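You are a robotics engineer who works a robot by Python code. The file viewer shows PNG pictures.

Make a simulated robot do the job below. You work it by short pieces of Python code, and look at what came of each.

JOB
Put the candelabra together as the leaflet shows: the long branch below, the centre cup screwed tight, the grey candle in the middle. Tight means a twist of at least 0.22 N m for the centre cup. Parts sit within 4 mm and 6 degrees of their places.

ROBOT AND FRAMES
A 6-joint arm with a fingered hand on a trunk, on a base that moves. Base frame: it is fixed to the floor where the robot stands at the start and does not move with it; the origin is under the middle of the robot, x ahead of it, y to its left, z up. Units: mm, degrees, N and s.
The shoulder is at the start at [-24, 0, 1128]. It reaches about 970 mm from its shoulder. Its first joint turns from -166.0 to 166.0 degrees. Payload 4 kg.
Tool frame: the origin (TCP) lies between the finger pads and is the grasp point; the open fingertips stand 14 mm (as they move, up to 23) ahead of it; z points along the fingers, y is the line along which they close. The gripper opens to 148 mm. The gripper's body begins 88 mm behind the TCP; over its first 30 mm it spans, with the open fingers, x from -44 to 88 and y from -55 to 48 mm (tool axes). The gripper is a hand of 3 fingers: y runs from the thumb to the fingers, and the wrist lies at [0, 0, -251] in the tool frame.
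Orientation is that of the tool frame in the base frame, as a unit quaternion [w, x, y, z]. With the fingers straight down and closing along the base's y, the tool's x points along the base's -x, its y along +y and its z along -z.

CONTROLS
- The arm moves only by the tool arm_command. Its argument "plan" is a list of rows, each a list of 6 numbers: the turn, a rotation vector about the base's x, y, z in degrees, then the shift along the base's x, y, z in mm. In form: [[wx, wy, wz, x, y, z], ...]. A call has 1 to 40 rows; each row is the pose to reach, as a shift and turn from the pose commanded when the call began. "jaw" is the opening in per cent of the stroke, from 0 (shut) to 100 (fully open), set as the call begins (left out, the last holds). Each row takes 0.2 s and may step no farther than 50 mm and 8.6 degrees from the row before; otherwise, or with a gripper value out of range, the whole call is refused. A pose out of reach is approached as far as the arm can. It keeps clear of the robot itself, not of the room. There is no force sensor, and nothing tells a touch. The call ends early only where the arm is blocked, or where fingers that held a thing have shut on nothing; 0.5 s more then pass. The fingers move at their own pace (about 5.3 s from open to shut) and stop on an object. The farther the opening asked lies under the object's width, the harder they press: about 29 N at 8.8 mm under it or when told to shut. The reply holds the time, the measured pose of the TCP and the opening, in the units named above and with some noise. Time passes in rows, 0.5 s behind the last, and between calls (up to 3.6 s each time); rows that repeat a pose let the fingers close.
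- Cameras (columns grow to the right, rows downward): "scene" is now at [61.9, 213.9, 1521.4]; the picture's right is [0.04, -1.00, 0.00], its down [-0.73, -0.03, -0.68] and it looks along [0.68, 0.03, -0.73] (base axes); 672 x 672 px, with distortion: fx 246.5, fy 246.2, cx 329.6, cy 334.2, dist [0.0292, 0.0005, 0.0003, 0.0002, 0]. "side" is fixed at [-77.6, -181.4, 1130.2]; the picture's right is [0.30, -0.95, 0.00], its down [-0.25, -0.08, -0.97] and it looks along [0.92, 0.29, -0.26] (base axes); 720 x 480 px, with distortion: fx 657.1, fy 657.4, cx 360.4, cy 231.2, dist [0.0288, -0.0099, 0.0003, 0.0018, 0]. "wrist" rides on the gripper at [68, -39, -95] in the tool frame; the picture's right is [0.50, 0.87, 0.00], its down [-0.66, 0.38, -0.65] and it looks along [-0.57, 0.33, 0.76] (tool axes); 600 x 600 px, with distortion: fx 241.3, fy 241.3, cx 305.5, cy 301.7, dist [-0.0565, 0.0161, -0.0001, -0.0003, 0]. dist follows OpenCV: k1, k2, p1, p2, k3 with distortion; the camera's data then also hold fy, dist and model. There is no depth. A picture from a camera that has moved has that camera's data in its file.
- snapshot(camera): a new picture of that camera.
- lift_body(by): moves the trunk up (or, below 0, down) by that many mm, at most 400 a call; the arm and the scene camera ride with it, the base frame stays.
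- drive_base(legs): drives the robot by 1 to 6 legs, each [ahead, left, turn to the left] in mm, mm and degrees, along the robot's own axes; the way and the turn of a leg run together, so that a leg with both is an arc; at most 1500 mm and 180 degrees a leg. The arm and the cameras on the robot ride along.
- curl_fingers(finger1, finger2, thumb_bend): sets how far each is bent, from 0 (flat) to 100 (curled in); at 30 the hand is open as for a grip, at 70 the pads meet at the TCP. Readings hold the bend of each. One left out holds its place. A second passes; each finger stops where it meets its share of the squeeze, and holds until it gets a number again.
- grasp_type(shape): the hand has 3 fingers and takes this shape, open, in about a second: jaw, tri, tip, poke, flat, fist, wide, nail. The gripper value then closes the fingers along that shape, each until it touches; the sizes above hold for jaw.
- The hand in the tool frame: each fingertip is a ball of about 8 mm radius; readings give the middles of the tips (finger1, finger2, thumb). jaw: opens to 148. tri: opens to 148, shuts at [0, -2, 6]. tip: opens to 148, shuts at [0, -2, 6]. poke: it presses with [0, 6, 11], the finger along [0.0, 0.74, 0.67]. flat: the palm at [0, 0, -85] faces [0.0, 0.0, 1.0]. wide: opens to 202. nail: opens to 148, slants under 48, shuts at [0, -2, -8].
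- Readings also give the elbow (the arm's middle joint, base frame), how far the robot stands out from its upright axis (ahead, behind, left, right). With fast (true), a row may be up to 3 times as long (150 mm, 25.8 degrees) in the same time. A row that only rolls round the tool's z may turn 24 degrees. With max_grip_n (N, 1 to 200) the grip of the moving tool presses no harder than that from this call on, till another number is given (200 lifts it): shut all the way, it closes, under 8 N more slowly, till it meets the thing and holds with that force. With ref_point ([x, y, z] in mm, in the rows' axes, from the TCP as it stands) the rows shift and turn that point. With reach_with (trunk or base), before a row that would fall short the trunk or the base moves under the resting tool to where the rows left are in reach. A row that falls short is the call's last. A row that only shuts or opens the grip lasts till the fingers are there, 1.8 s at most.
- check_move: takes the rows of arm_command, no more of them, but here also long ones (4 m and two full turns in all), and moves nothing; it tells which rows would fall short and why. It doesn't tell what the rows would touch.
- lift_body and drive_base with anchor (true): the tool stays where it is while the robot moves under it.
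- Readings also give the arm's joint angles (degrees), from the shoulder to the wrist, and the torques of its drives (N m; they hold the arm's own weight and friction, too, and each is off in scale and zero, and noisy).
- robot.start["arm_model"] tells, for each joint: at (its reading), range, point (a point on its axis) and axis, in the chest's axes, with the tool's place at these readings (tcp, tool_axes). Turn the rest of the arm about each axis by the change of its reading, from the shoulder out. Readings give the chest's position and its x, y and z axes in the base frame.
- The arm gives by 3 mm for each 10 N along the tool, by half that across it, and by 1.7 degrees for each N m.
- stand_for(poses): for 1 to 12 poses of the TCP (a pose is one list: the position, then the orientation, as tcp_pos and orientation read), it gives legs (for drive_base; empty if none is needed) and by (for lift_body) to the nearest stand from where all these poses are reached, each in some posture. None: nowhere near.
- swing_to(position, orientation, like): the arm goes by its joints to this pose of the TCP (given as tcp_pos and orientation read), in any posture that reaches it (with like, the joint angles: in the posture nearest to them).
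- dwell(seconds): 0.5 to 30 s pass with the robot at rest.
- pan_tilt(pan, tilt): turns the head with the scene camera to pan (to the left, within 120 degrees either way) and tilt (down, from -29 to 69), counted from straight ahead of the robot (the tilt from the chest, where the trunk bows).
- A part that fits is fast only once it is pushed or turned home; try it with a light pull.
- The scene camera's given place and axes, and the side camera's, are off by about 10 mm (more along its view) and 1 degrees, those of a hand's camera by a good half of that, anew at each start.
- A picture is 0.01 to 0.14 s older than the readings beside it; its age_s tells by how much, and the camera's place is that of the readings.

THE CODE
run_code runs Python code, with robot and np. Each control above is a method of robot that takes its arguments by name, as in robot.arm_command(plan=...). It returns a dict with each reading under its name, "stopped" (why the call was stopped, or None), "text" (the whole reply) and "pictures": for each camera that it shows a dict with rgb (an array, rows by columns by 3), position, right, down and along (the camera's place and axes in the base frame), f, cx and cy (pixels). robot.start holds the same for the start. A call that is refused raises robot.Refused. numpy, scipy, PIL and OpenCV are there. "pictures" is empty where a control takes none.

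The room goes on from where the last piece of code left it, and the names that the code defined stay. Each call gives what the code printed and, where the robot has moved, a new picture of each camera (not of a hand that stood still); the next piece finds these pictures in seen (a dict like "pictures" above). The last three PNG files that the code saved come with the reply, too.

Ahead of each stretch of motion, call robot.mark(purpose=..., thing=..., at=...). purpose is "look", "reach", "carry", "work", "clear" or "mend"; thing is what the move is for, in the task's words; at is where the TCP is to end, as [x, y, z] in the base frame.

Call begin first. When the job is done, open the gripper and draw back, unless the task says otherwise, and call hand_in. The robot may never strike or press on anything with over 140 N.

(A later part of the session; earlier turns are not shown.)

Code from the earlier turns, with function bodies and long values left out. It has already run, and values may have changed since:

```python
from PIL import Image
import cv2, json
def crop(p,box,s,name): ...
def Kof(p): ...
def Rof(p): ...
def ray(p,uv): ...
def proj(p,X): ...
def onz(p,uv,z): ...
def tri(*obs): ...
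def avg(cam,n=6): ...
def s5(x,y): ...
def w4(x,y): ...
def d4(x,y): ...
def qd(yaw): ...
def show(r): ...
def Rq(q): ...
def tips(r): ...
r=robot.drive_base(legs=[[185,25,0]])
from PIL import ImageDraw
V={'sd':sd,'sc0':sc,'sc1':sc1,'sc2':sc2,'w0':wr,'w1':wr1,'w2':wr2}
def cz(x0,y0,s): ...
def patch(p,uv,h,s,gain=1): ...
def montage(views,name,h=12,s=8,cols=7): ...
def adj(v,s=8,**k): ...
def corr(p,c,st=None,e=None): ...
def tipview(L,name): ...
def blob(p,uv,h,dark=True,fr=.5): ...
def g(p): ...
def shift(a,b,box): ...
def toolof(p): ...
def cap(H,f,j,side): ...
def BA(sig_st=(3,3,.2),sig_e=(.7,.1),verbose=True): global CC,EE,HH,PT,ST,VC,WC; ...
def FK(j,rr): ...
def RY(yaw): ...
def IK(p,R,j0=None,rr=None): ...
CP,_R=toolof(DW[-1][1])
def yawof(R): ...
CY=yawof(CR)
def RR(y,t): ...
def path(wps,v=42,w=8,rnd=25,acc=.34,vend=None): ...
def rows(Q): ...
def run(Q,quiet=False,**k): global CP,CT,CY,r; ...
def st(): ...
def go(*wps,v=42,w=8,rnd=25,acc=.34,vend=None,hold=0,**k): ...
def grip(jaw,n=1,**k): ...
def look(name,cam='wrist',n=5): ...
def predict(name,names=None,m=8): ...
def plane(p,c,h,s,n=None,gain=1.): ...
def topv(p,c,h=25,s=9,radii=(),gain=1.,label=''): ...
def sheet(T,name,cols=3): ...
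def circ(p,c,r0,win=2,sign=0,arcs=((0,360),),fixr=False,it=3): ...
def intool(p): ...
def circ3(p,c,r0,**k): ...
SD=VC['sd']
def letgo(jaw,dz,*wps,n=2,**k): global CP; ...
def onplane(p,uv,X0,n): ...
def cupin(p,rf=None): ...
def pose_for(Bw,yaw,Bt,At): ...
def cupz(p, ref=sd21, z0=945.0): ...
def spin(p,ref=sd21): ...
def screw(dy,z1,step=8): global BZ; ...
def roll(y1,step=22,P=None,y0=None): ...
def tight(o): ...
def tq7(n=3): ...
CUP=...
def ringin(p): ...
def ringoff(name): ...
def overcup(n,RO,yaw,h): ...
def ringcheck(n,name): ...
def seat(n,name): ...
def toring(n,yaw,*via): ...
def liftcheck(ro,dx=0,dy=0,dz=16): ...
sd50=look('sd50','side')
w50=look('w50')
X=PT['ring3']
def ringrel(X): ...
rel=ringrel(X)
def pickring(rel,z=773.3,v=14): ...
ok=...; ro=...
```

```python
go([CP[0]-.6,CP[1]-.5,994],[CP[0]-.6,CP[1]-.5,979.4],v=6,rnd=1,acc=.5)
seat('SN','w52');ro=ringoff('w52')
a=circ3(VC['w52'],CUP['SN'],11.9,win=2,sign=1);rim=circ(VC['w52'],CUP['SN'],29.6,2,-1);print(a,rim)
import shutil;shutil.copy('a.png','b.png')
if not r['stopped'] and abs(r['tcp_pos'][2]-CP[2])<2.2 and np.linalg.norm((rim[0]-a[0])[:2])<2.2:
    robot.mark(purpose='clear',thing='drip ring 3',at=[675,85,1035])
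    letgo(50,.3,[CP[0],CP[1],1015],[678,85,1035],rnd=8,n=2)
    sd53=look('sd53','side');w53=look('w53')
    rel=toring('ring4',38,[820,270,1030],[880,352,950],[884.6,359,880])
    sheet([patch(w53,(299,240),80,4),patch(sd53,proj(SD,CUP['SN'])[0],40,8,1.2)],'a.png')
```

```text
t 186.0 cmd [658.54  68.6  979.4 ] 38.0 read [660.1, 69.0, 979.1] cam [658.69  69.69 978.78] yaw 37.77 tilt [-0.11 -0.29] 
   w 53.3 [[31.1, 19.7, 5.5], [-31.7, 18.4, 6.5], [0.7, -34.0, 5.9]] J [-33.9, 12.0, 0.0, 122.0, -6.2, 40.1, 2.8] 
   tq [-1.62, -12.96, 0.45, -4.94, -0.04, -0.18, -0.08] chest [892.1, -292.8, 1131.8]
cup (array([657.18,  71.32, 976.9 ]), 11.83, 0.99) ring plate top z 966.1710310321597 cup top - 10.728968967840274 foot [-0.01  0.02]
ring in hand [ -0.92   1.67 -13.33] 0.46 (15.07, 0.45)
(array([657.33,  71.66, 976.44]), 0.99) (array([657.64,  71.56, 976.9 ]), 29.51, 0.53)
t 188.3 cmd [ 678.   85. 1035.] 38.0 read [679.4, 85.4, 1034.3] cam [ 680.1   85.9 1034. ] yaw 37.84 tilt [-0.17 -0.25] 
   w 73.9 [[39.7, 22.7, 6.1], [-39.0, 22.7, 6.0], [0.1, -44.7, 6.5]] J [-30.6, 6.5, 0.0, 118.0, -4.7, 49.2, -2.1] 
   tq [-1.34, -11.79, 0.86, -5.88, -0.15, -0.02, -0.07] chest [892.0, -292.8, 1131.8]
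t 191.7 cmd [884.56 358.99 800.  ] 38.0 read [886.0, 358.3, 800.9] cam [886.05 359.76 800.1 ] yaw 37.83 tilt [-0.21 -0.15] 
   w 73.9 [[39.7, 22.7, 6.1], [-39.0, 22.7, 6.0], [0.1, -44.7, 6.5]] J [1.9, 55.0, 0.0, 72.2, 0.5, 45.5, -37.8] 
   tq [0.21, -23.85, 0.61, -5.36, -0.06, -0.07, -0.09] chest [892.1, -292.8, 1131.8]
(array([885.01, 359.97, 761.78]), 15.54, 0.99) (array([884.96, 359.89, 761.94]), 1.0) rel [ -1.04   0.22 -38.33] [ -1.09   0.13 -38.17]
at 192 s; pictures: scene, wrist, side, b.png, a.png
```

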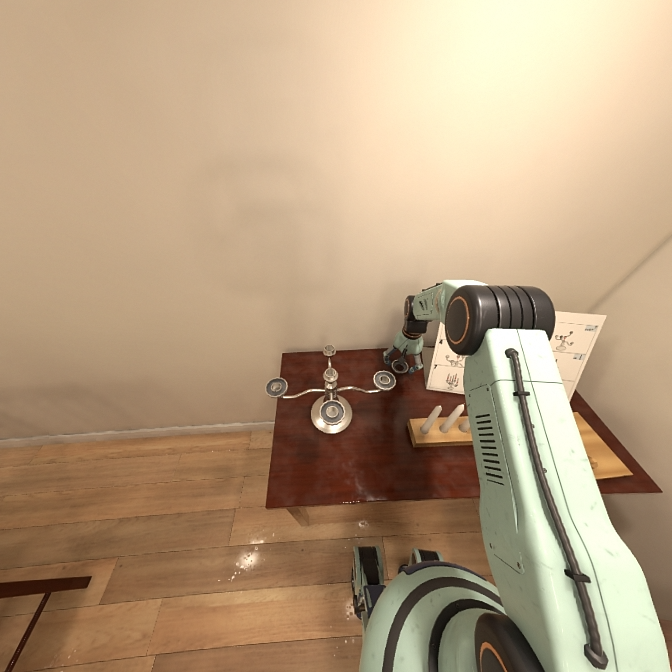

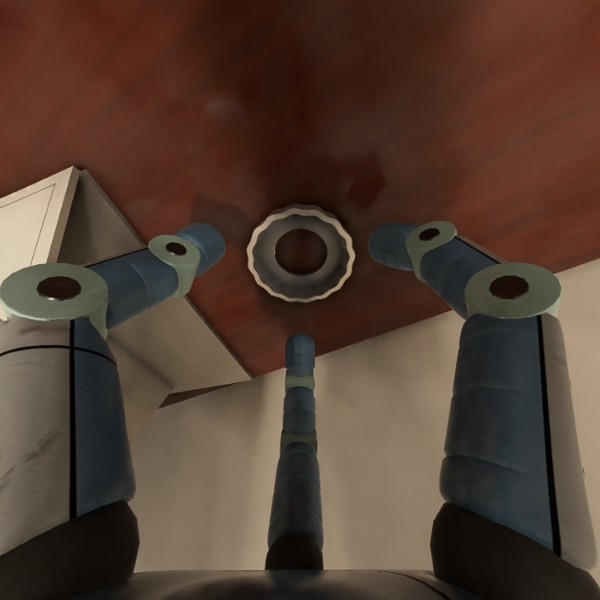

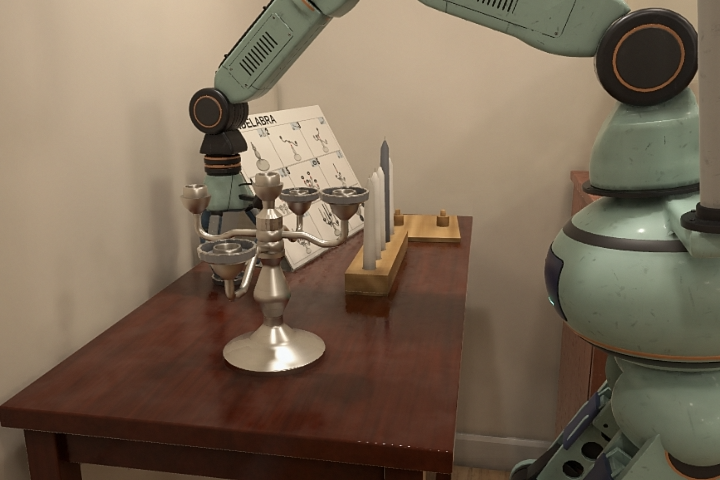

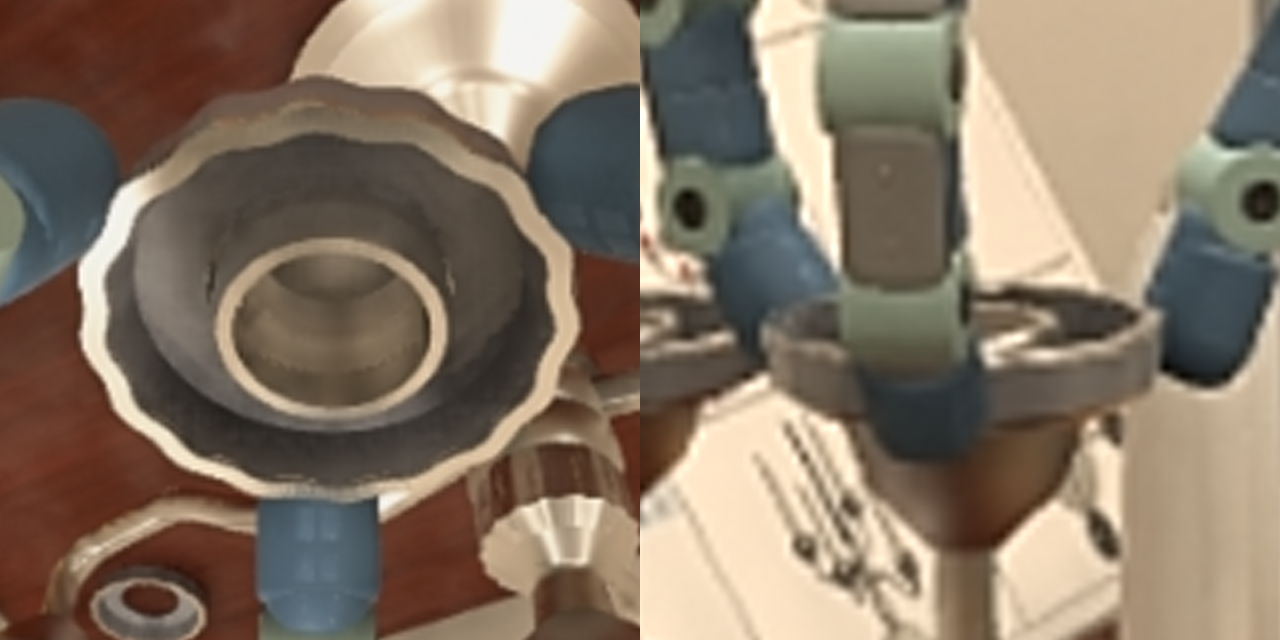

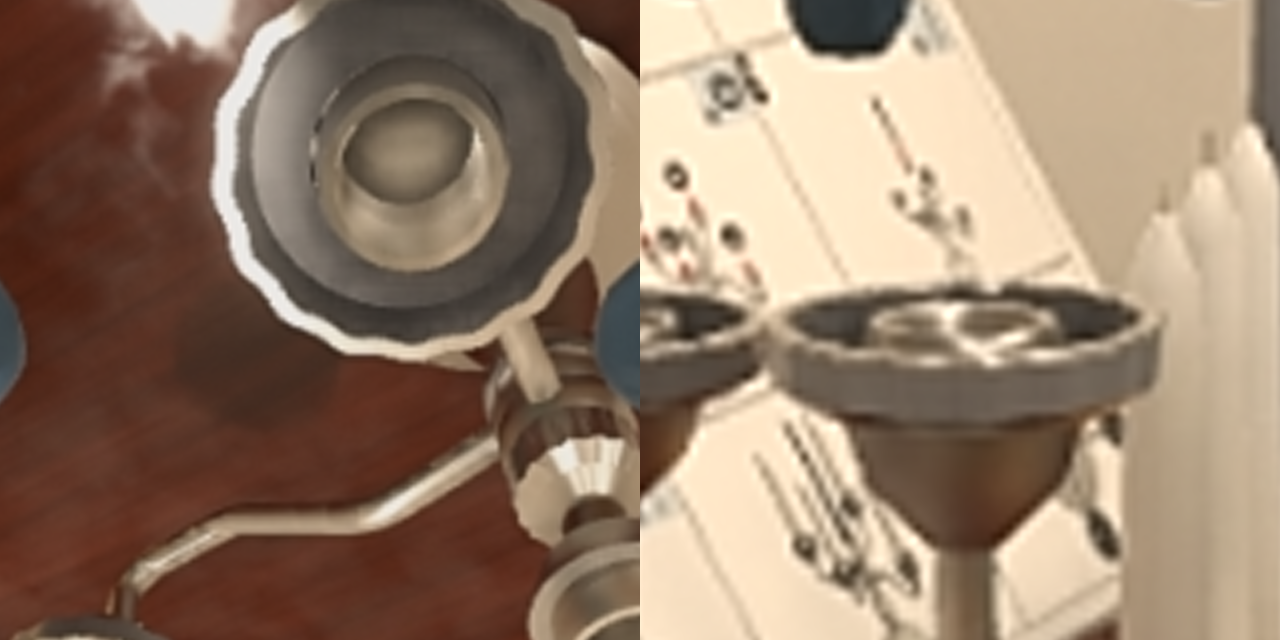

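```python
ok,ro=pickring(rel)
if ok:
    robot.mark(purpose='carry',thing='drip ring 4',at=[637,259,980])
    go([CP[0],CP[1],792],v=12,acc=.4);look('t');r2_=ringoff('t');ok=(not r['stopped']) and np.linalg.norm(r2_-ro)<1.8;ro=r2_
if ok:
    RO=ro;H=overcup('SF',RO,68,21.5)
    go([CP[0]-3,CP[1],850],[820,345,980,48],[740,310,1030,60],[H[0]+10,H[1]+5,1030,68],[H[0],H[1],1016,68],H,v=34,rnd=12,acc=.22,vend=.2)
    RO=ringoff('t') if look('t') else RO
    ringcheck('SF','w54')
```

```text
ring in hand [  1.3   -0.83 -12.73] 0.99 (15.31, 0.99)
t 194.3 cmd [883.07 359.71 773.3 ] 38.0 read [883.7, 358.7, 774.6] cam [883.43 360.43 773.84] yaw 37.77 tilt [-0.21  0.03] 
   w 55.3 [[30.3, 18.0, 6.5], [-30.8, 18.3, 5.9], [0.5, -34.5, 6.2]] J [1.7, 57.9, 0.0, 70.9, 0.5, 43.7, -37.6] 
   tq [-0.26, -21.57, 0.49, -4.15, -0.13, 0.08, -0.21] chest [892.1, -293.2, 1131.8]
ring in hand [  0.96  -0.55 -12.73] 1.0 (15.31, 1.0)
ok True
t 195.7 cmd [883.07 359.71 792.  ] 38.0 read [883.0, 360.0, 792.6] cam [883.42 360.61 792.76] yaw 37.77 tilt [-0.09 -0.16] 
   w 57.1 [[32.3, 17.4, 5.1], [-30.8, 18.3, 5.9], [-0.1, -36.4, 4.5]] J [1.7, 56.0, 0.0, 71.7, 0.4, 45.0, -37.5] 
   tq [-0.1, -23.11, 0.68, -6.02, -0.08, 0.18, -0.14] chest [892.1, -292.8, 1131.8]
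ring in hand [  0.29   0.57 -13.46] 0.97 (15.19, 0.94)
t 199.5 cmd [636.63 258.02 999.  ] 68.0 read [637.4, 258.6, 999.1] cam [638.35 259.06 999.09] yaw 67.73 tilt [ 0.22 -0.05] 
   w 55.6 [[30.8, 16.9, 6.8], [-30.8, 18.3, 5.9], [-0.2, -36.0, 5.7]] J [-24.6, 31.8, 0.0, 82.6, -3.9, 58.9, -39.0] 
   tq [-0.9, -20.0, 0.37, -6.1, -0.12, -0.02, -0.2] chest [892.0, -292.7, 1131.8]
ring in hand [  0.51   2.98 -17.67] 0.73 (14.6, 0.75)
ring [638.86 262.04 981.42] (array([638.83, 262.02, 981.42]), 15.52, 0.72) 
cup [636.6 258.7 977.5] (array([638.26, 259.73, 977.5 ]), 11.9, 0.72) (array([638.2, 258.8, 977.5]), 13.85, 0.8)
at 200 s; pictures: scene, wrist, side, a.png
```

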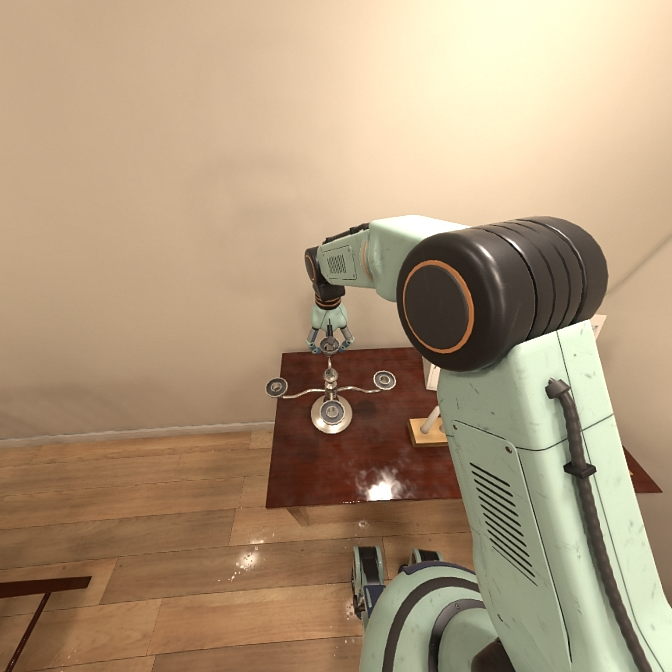

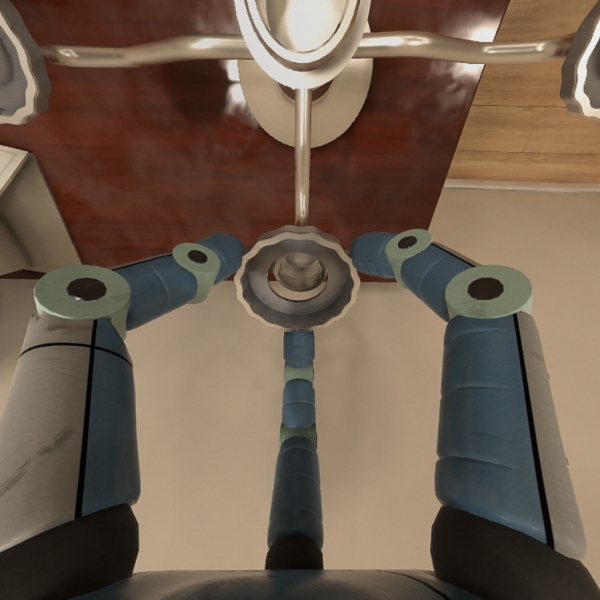

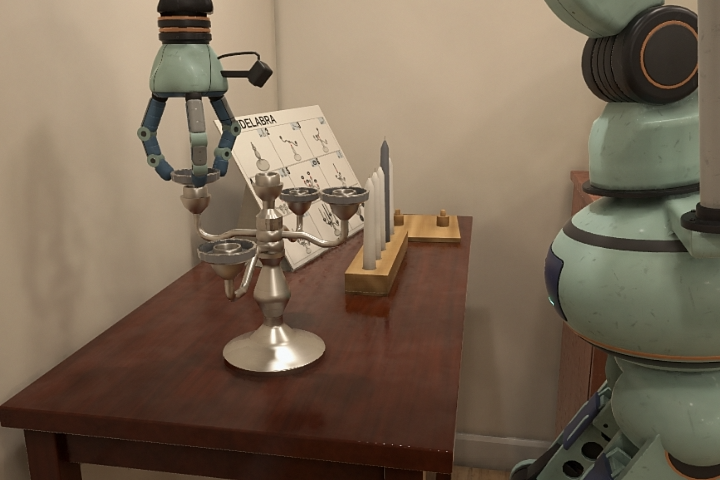

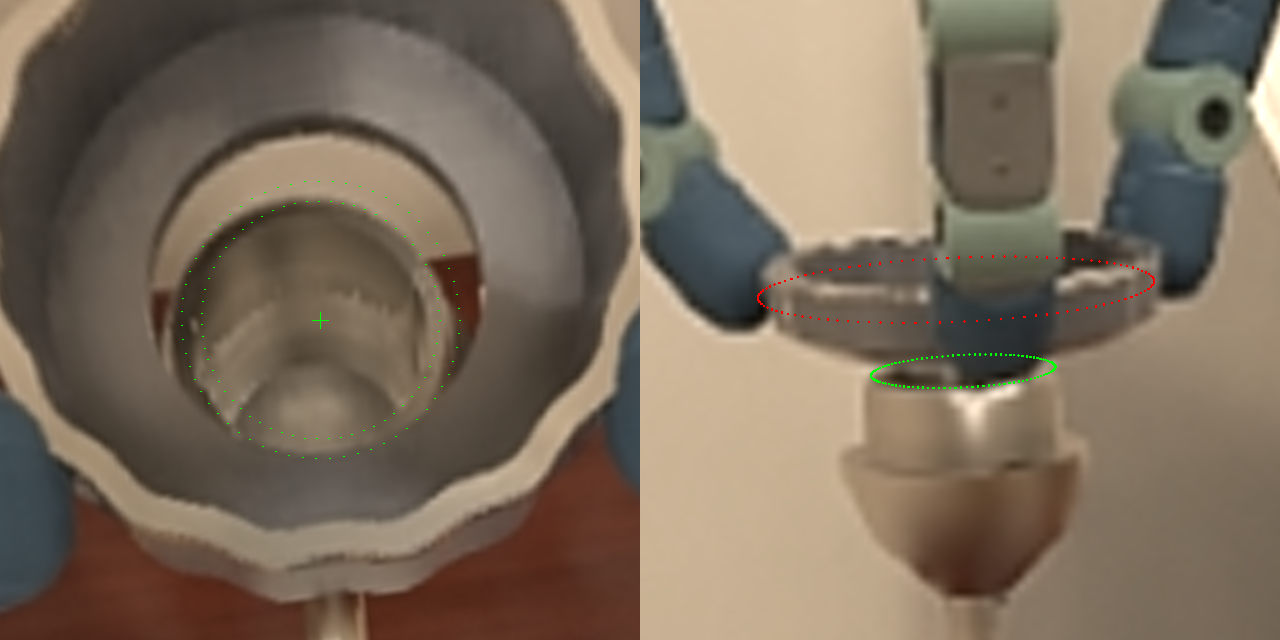

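```python
RO=ro;t,R=toolof(V['w54']);print(t+R@RO,circ(VC['w54'],t+R@RO+[0,0,9],29.6,2,0))
go([CP[0]-.3,CP[1]+.7,995],[CP[0]-.3,CP[1]+.7,980.6],v=6,rnd=1,acc=.5)
seat('SF','w55')
import shutil;shutil.copy('a.png','b.png')
# candle geometry from the earlier views
def vplane(p,c,hw,z0,z1,s):
    d=np.array(c[:2])-p['position'][:2];d/=np.linalg.norm(d);e=np.array([d[1],-d[0],0])
    u=np.arange(-hw*s,hw*s)/s;z=z1-np.arange(0,(z1-z0)*s)/s;uu,zz=np.meshgrid(u,z)
    X=np.r_[c[:2],0]+uu.reshape(-1,1)*e+zz.reshape(-1,1)*[0,0,1];m=proj(p,X).reshape(len(z),len(u),2).astype(np.float32)
    im=Image.fromarray(cv2.remap(np.float32(p['rgb']),m[...,0],m[...,1],cv2.INTER_CUBIC).clip(0,255).astype(np.uint8));dr=ImageDraw.Draw(im)
    for zt in range(int(np.ceil(z0/10)*10),int(z1),10):
        y=(z1-zt)*s;dr.text((0,y-5),str(zt),fill=(0,255,0))
        for x in(-11,0,11):dr.line([(hw+x)*s,y-3,(hw+x)*s,y+3],fill=(0,255,0))
    return np.array(im)
sheet([vplane(VC[v],PT[n],25,750,1000,4.5) for v,n in [('sd','wk1'),('w1','wk1'),('w1','wk2'),('w1','wk3'),('w1','wk4'),('sd','wk4'),('w1','wk5')]],'a.png',cols=7)
```

```text
[638.37 259.73 985.64] (array([638.75, 259.87, 994.64]), 29.71, 0.53)
t 201.1 cmd [636.33 258.72 980.6 ] 68.0 read [637.3, 258.9, 981.7] cam [636.2  259.95 981.28] yaw 67.73 tilt [ 0.25 -0.06] 
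   w 54.7 [[30.8, 16.9, 6.8], [-31.6, 17.6, 6.3], [-0.2, -36.0, 5.7]] J [-24.5, 33.2, 0.0, 83.3, -3.9, 56.8, -39.0] 
   tq [-1.17, -20.31, 0.49, -6.19, -0.06, 0.08, -0.15] chest [892.0, -292.7, 1131.8]
cup (array([635.78, 260.41, 977.5 ]), 11.94, 0.99) ring plate top z 967.8245023100797 cup top - 9.675497689920348 foot [0.11 0.02]
at 201 s; pictures: scene, wrist, side, b.png, a.png
```

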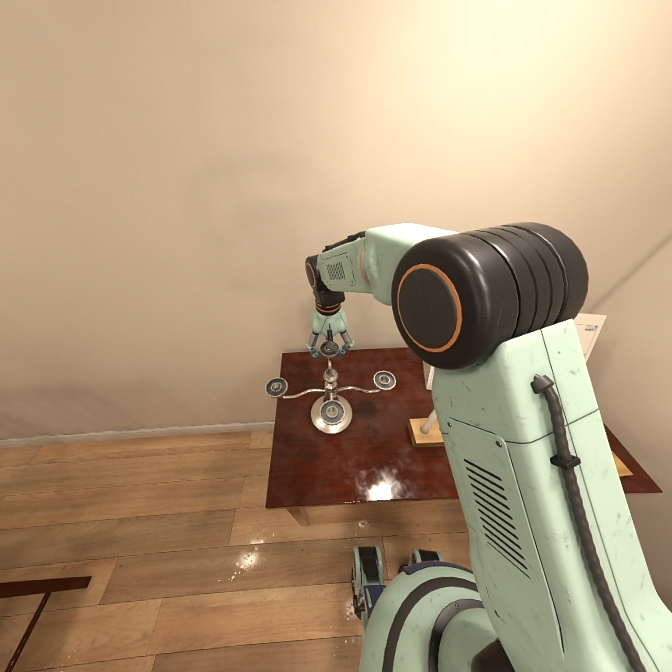

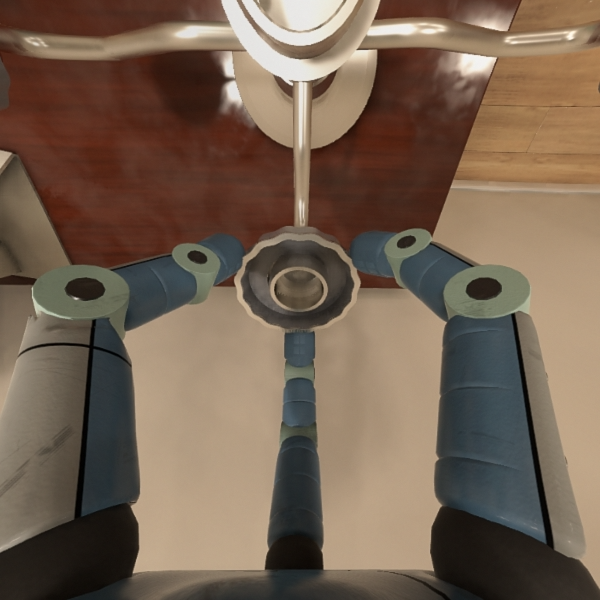

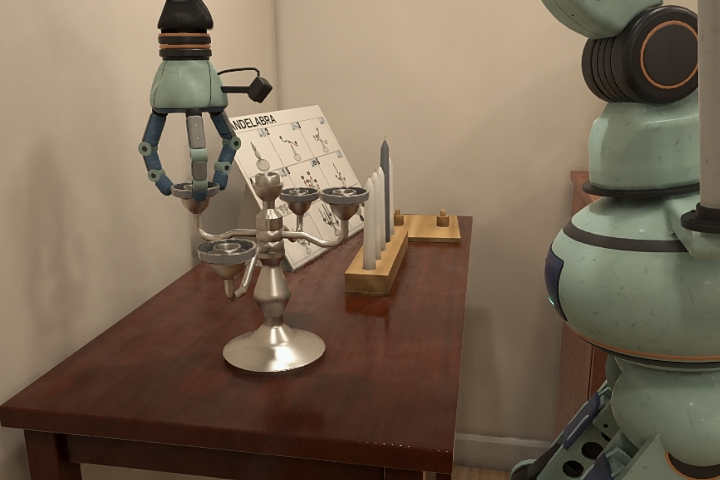

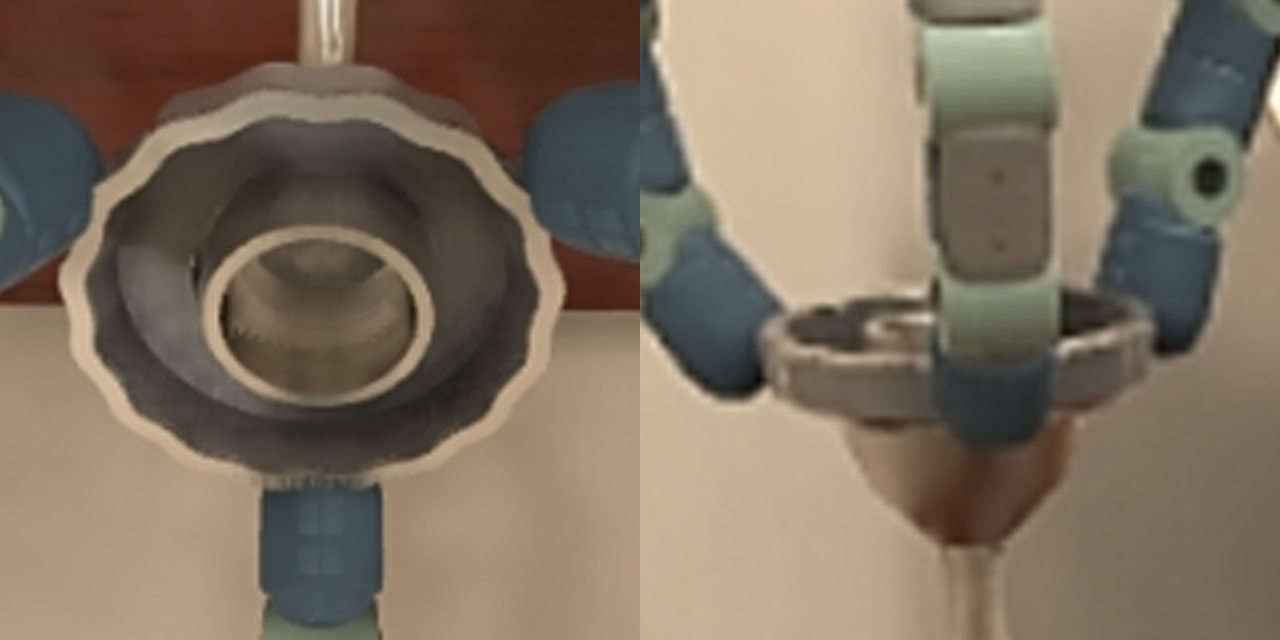

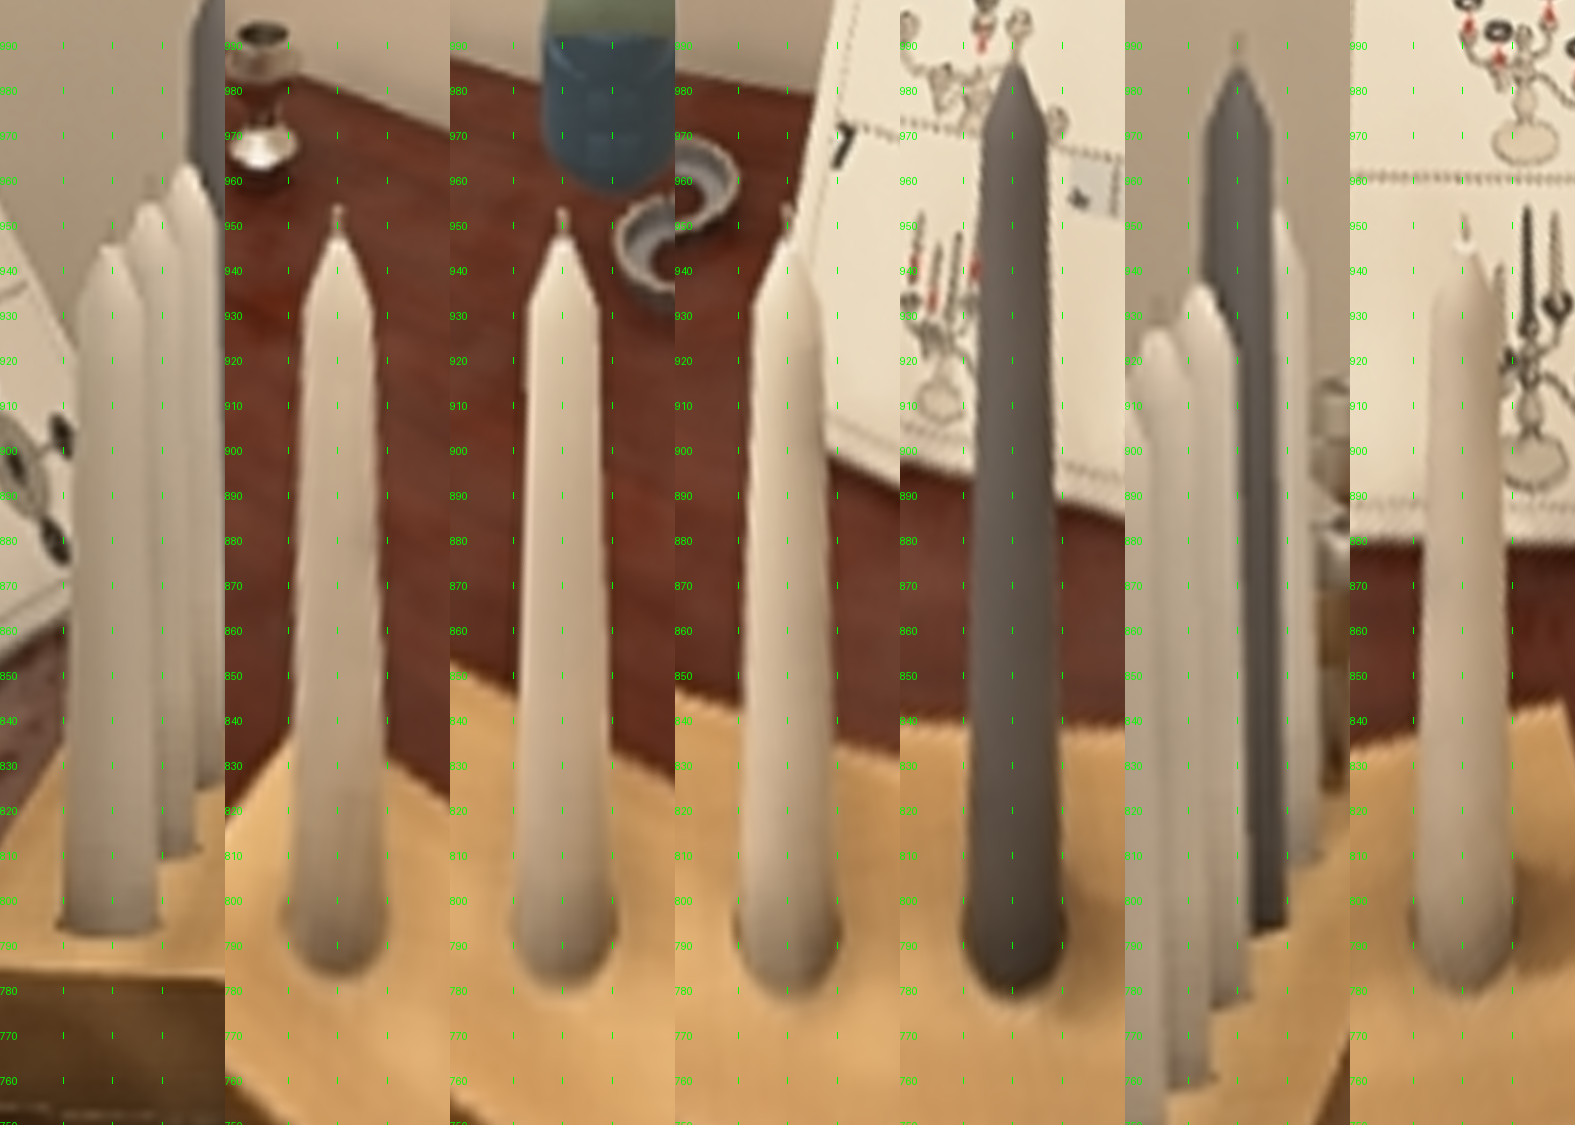

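```python
robot.mark(purpose='clear',thing='drip ring 4',at=[665,252,1040])
letgo(50,.3,[CP[0],CP[1],1018],[665,252,1040],rnd=8,n=2)
sd56=look('sd56','side');w56=look('w56');sc56=look('sc56','scene')
X=PT['wk4'];robot.mark(purpose='reach',thing='grey candle',at=[1087.4,140.1,940])
go([X[0]-25,X[1]+5,1050,67.3],[X[0],X[1],1035],[X[0],X[1],990],rnd=12,vend=.22,jaw=23)
w57=look('w57');sd57=look('sd57','side')
sheet([patch(w56,(299+40,270),80,4),patch(sd56,proj(SD,CUP['SF'])[0],40,8,1.2)],'a.png')
sheet([patch(w57,(299,240),100,3.2),topv(w57,X,h=16,s=20)],'b.png')
```

```text
t 203.2 cmd [ 665.  252. 1040.] 68.0 read [665.0, 250.4, 1041.2] cam [ 665.75  251.55 1041.77] yaw 67.81 tilt [0.16 0.07] 
   w 75.3 [[39.0, 21.9, 6.1], [-39.0, 21.7, 5.3], [0.4, -44.7, 6.8]] J [-22.5, 26.4, 0.0, 84.6, -3.4, 62.1, -41.6] 
   tq [-1.09, -18.36, 0.49, -6.66, -0.13, 0.11, -0.12] chest [892.1, -292.9, 1131.8]
t 206.7 cmd [1087.38  140.11  990.  ] 67.3 read [1088.6, 138.3, 990.7] cam [1087.91  140.4   990.67] yaw 67.29 tilt [-0.1  -0.26] 
   w 35.0 [[21.8, 12.6, 6.8], [-21.6, 11.8, 6.7], [0.4, -25.6, 5.4]] J [29.6, 15.9, 0.0, 112.7, 5.2, 45.2, -98.2] 
   tq [0.18, -14.35, 0.52, -5.49, -0.13, -0.04, -0.08] chest [892.1, -292.8, 1131.8]
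at 207 s; pictures: scene, wrist, side, a.png, b.png
```

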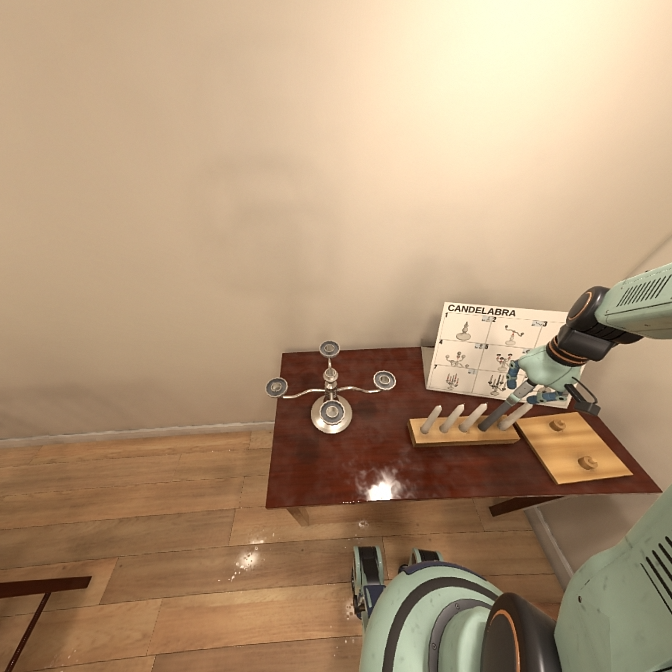

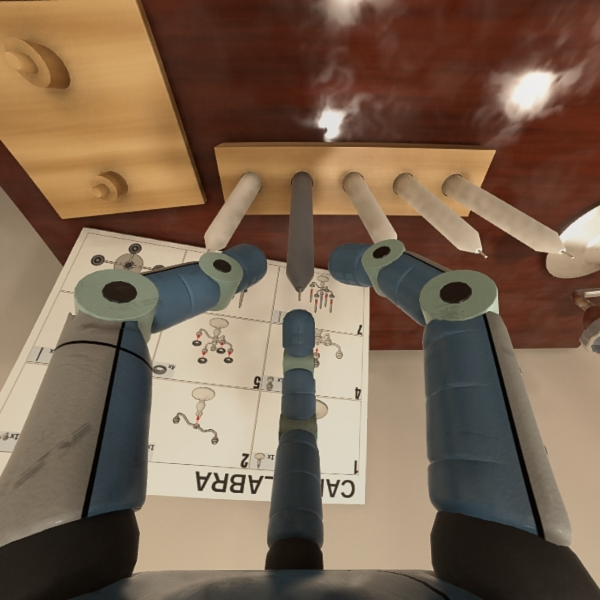

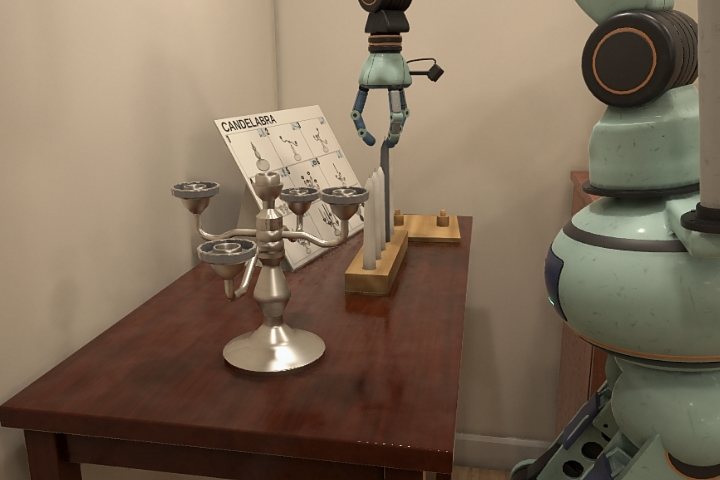

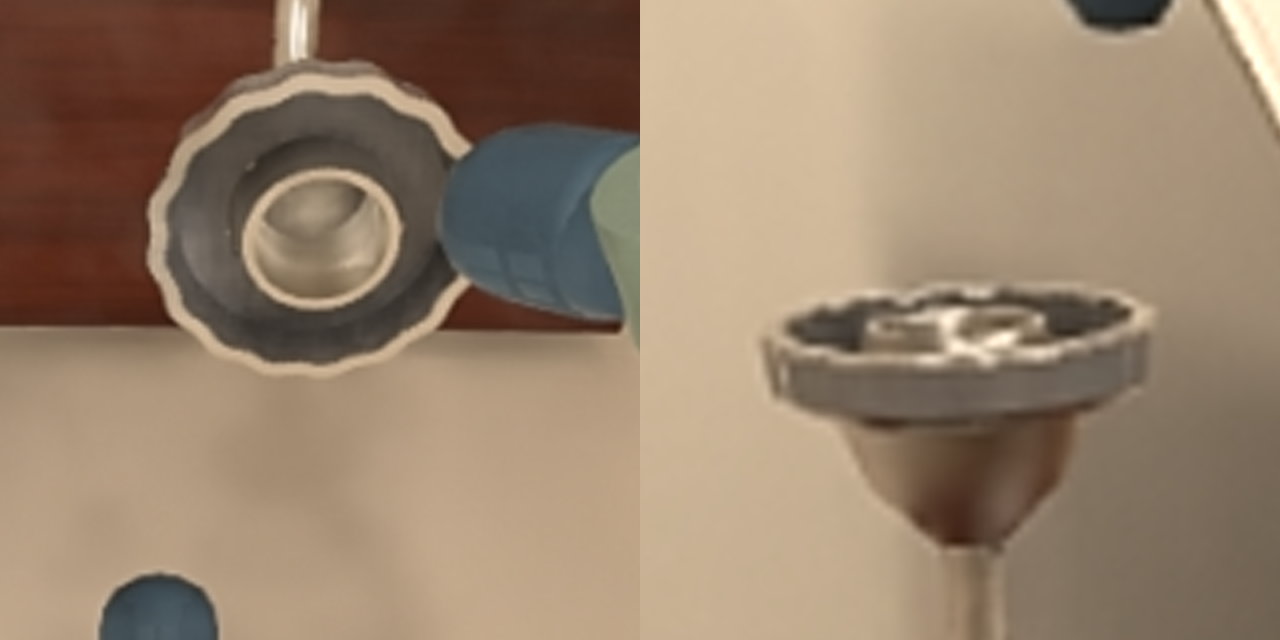

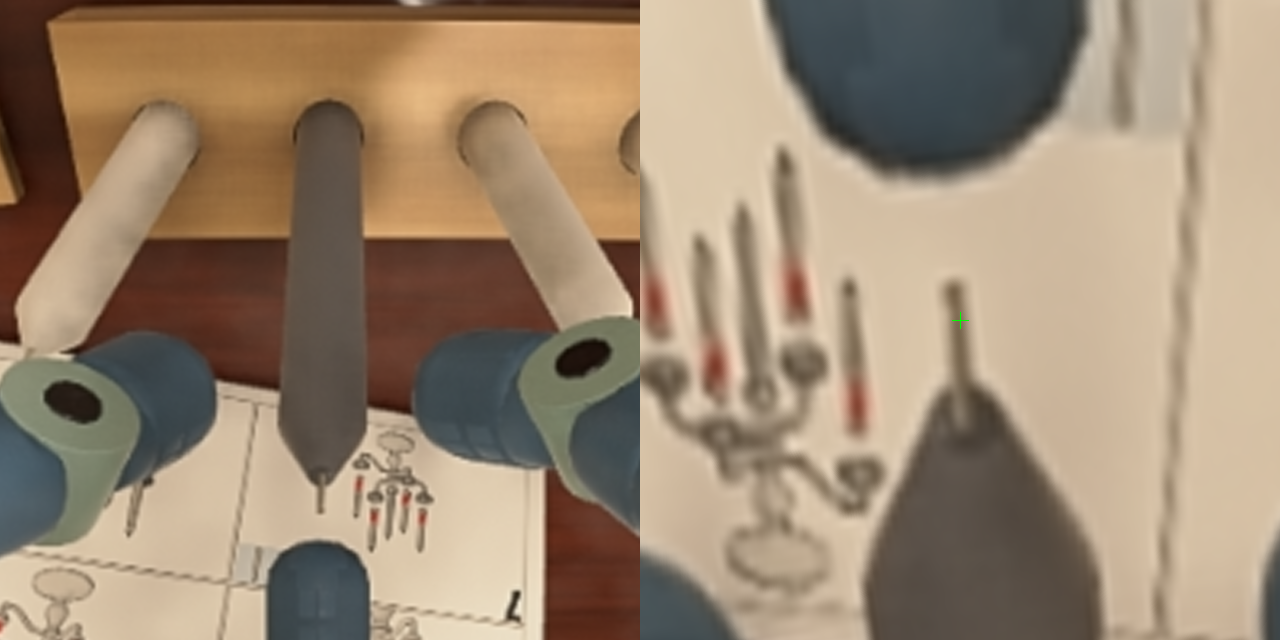

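```python
go([CP[0]-.7,CP[1]+.8,940],v=18,vend=.3)
w58=look('w58')
grip(8.8,n=1)
w59=look('w59');sd59=look('sd59','side')
def candle_overlay(p,tip,bot,box,s):
    x0,y0,x1,y1=box;im=Image.fromarray(np.uint8(p['rgb'])).crop(box).resize((int((x1-x0)*s),int((y1-y0)*s)),Image.BICUBIC);d=ImageDraw.Draw(im)
    for u in (proj(p,np.linspace(tip,bot,12))+.5-[x0,y0])*s:d.ellipse([u[0]-1.5,u[1]-1.5,u[0]+1.5,u[1]+1.5],fill=(0,255,0))
    return np.array(im)
sheet([candle_overlay(w,X,np.r_[X[:2],795],(230,170,370,420),4) for w in (w58,w59)],'a.png')
```

```text
t 208.1 cmd [1086.68  140.91  940.  ] 67.3 read [1086.6, 140.2, 941.1] cam [1087.4   142.53  941.2 ] yaw 67.31 tilt [-0.1  -0.24] 
   w 35.0 [[21.8, 12.6, 6.8], [-21.6, 11.8, 6.7], [0.4, -25.6, 5.4]] J [29.1, 21.2, 0.0, 114.5, 5.9, 38.1, -98.5] 
   tq [0.2, -15.9, 0.56, -4.82, -0.11, -0.11, -0.16] chest [892.1, -292.7, 1131.8]
t 209.8 cmd [1086.68  140.91  940.  ] 67.3 read [1086.6, 140.2, 940.9] cam [1087.34  142.49  941.04] yaw 67.32 tilt [-0.07 -0.2 ] 
   w 20.9 [[10.0, 6.1, 2.5], [-10.3, 5.7, 3.0], [0.7, -14.7, 3.6]] J [29.1, 21.2, 0.0, 114.6, 5.9, 38.1, -98.5] 
   tq [0.88, -16.1, 0.32, -5.37, -0.09, 0.03, -0.16] chest [892.1, -292.7, 1131.8]
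at 210 s; pictures: scene, wrist, side, a.png
```

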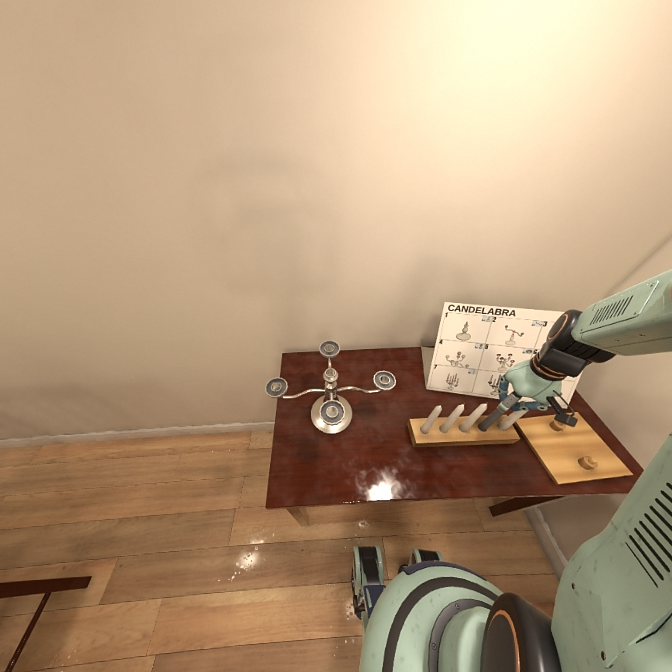

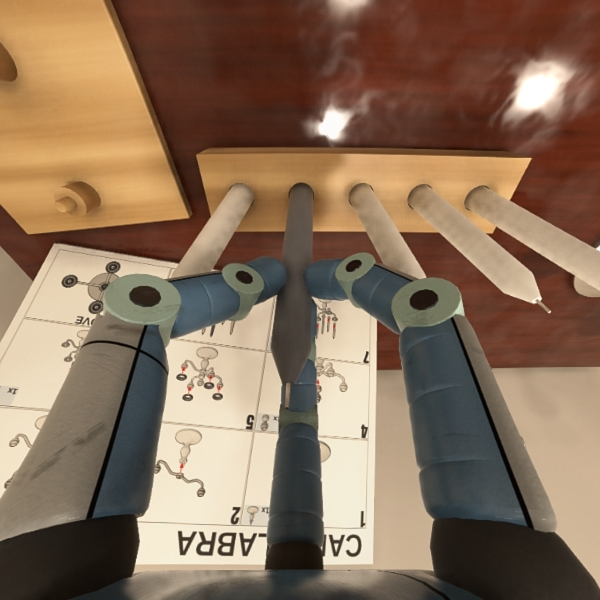

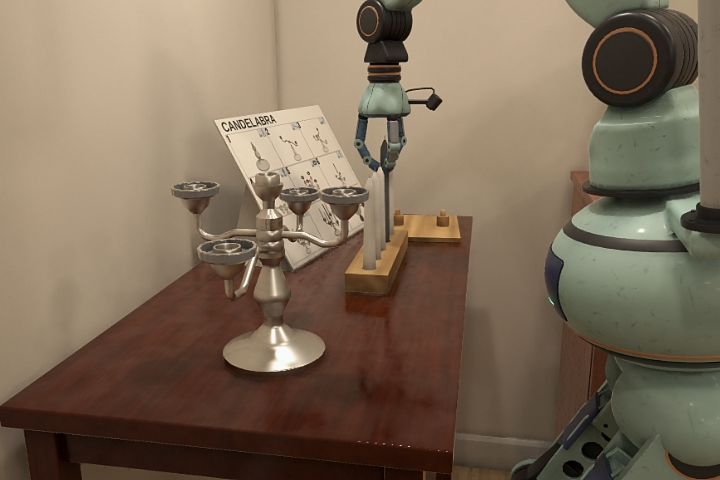

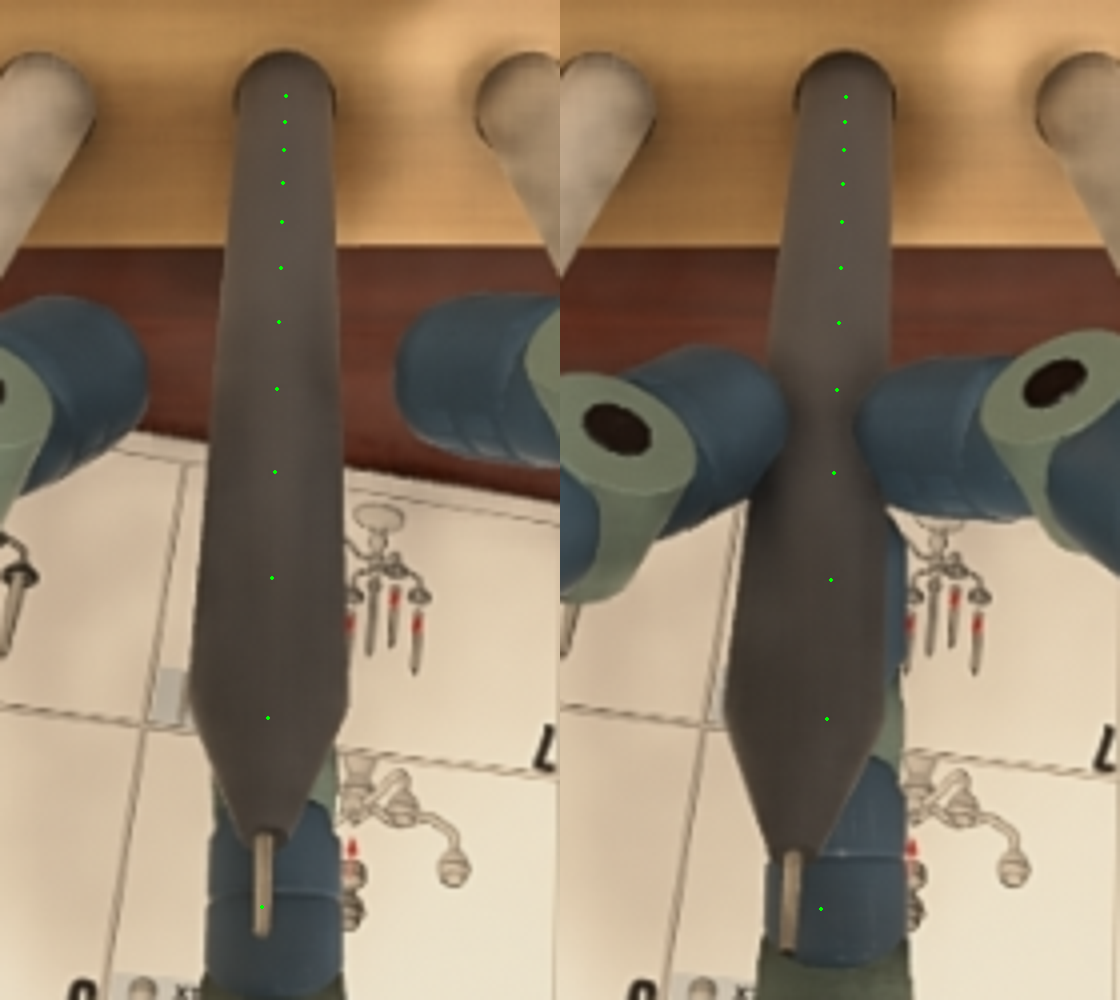

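```python
robot.mark(purpose='carry',thing='grey candle',at=[647,165,1150])
go([CP[0],CP[1],1000],v=20,acc=.3)
w60=look('w60');sd60=look('sd60','side');sc60=look('sc60','scene')
d=np.array([0,0,60]);sheet([candle_overlay(w59,X,np.r_[X[:2],765],(230,170,370,420),4),candle_overlay(w60,X+d,np.r_[X[:2],765]+d,(230,170,370,420),4)],'a.png')
sheet([vplane(w,X,25,790,1060,4) for w in (sd60,sc60,w60)],'b.png')
```

```text
t 211.5 cmd [1086.68  140.91 1000.  ] 67.3 read [1087.5, 142.6, 999.3] cam [1087.13  140.9   998.85] yaw 67.22 tilt [-0.03 -0.27] 
   w 20.8 [[10.0, 6.1, 2.5], [-10.3, 5.7, 3.0], [0.7, -14.7, 3.6]] J [29.4, 15.1, 0.0, 112.1, 5.0, 46.6, -97.8] 
   tq [0.89, -14.81, 0.65, -5.67, -0.11, -0.1, -0.2] chest [892.1, -292.7, 1131.8]
at 211 s; pictures: scene, wrist, side, a.png, b.png
```

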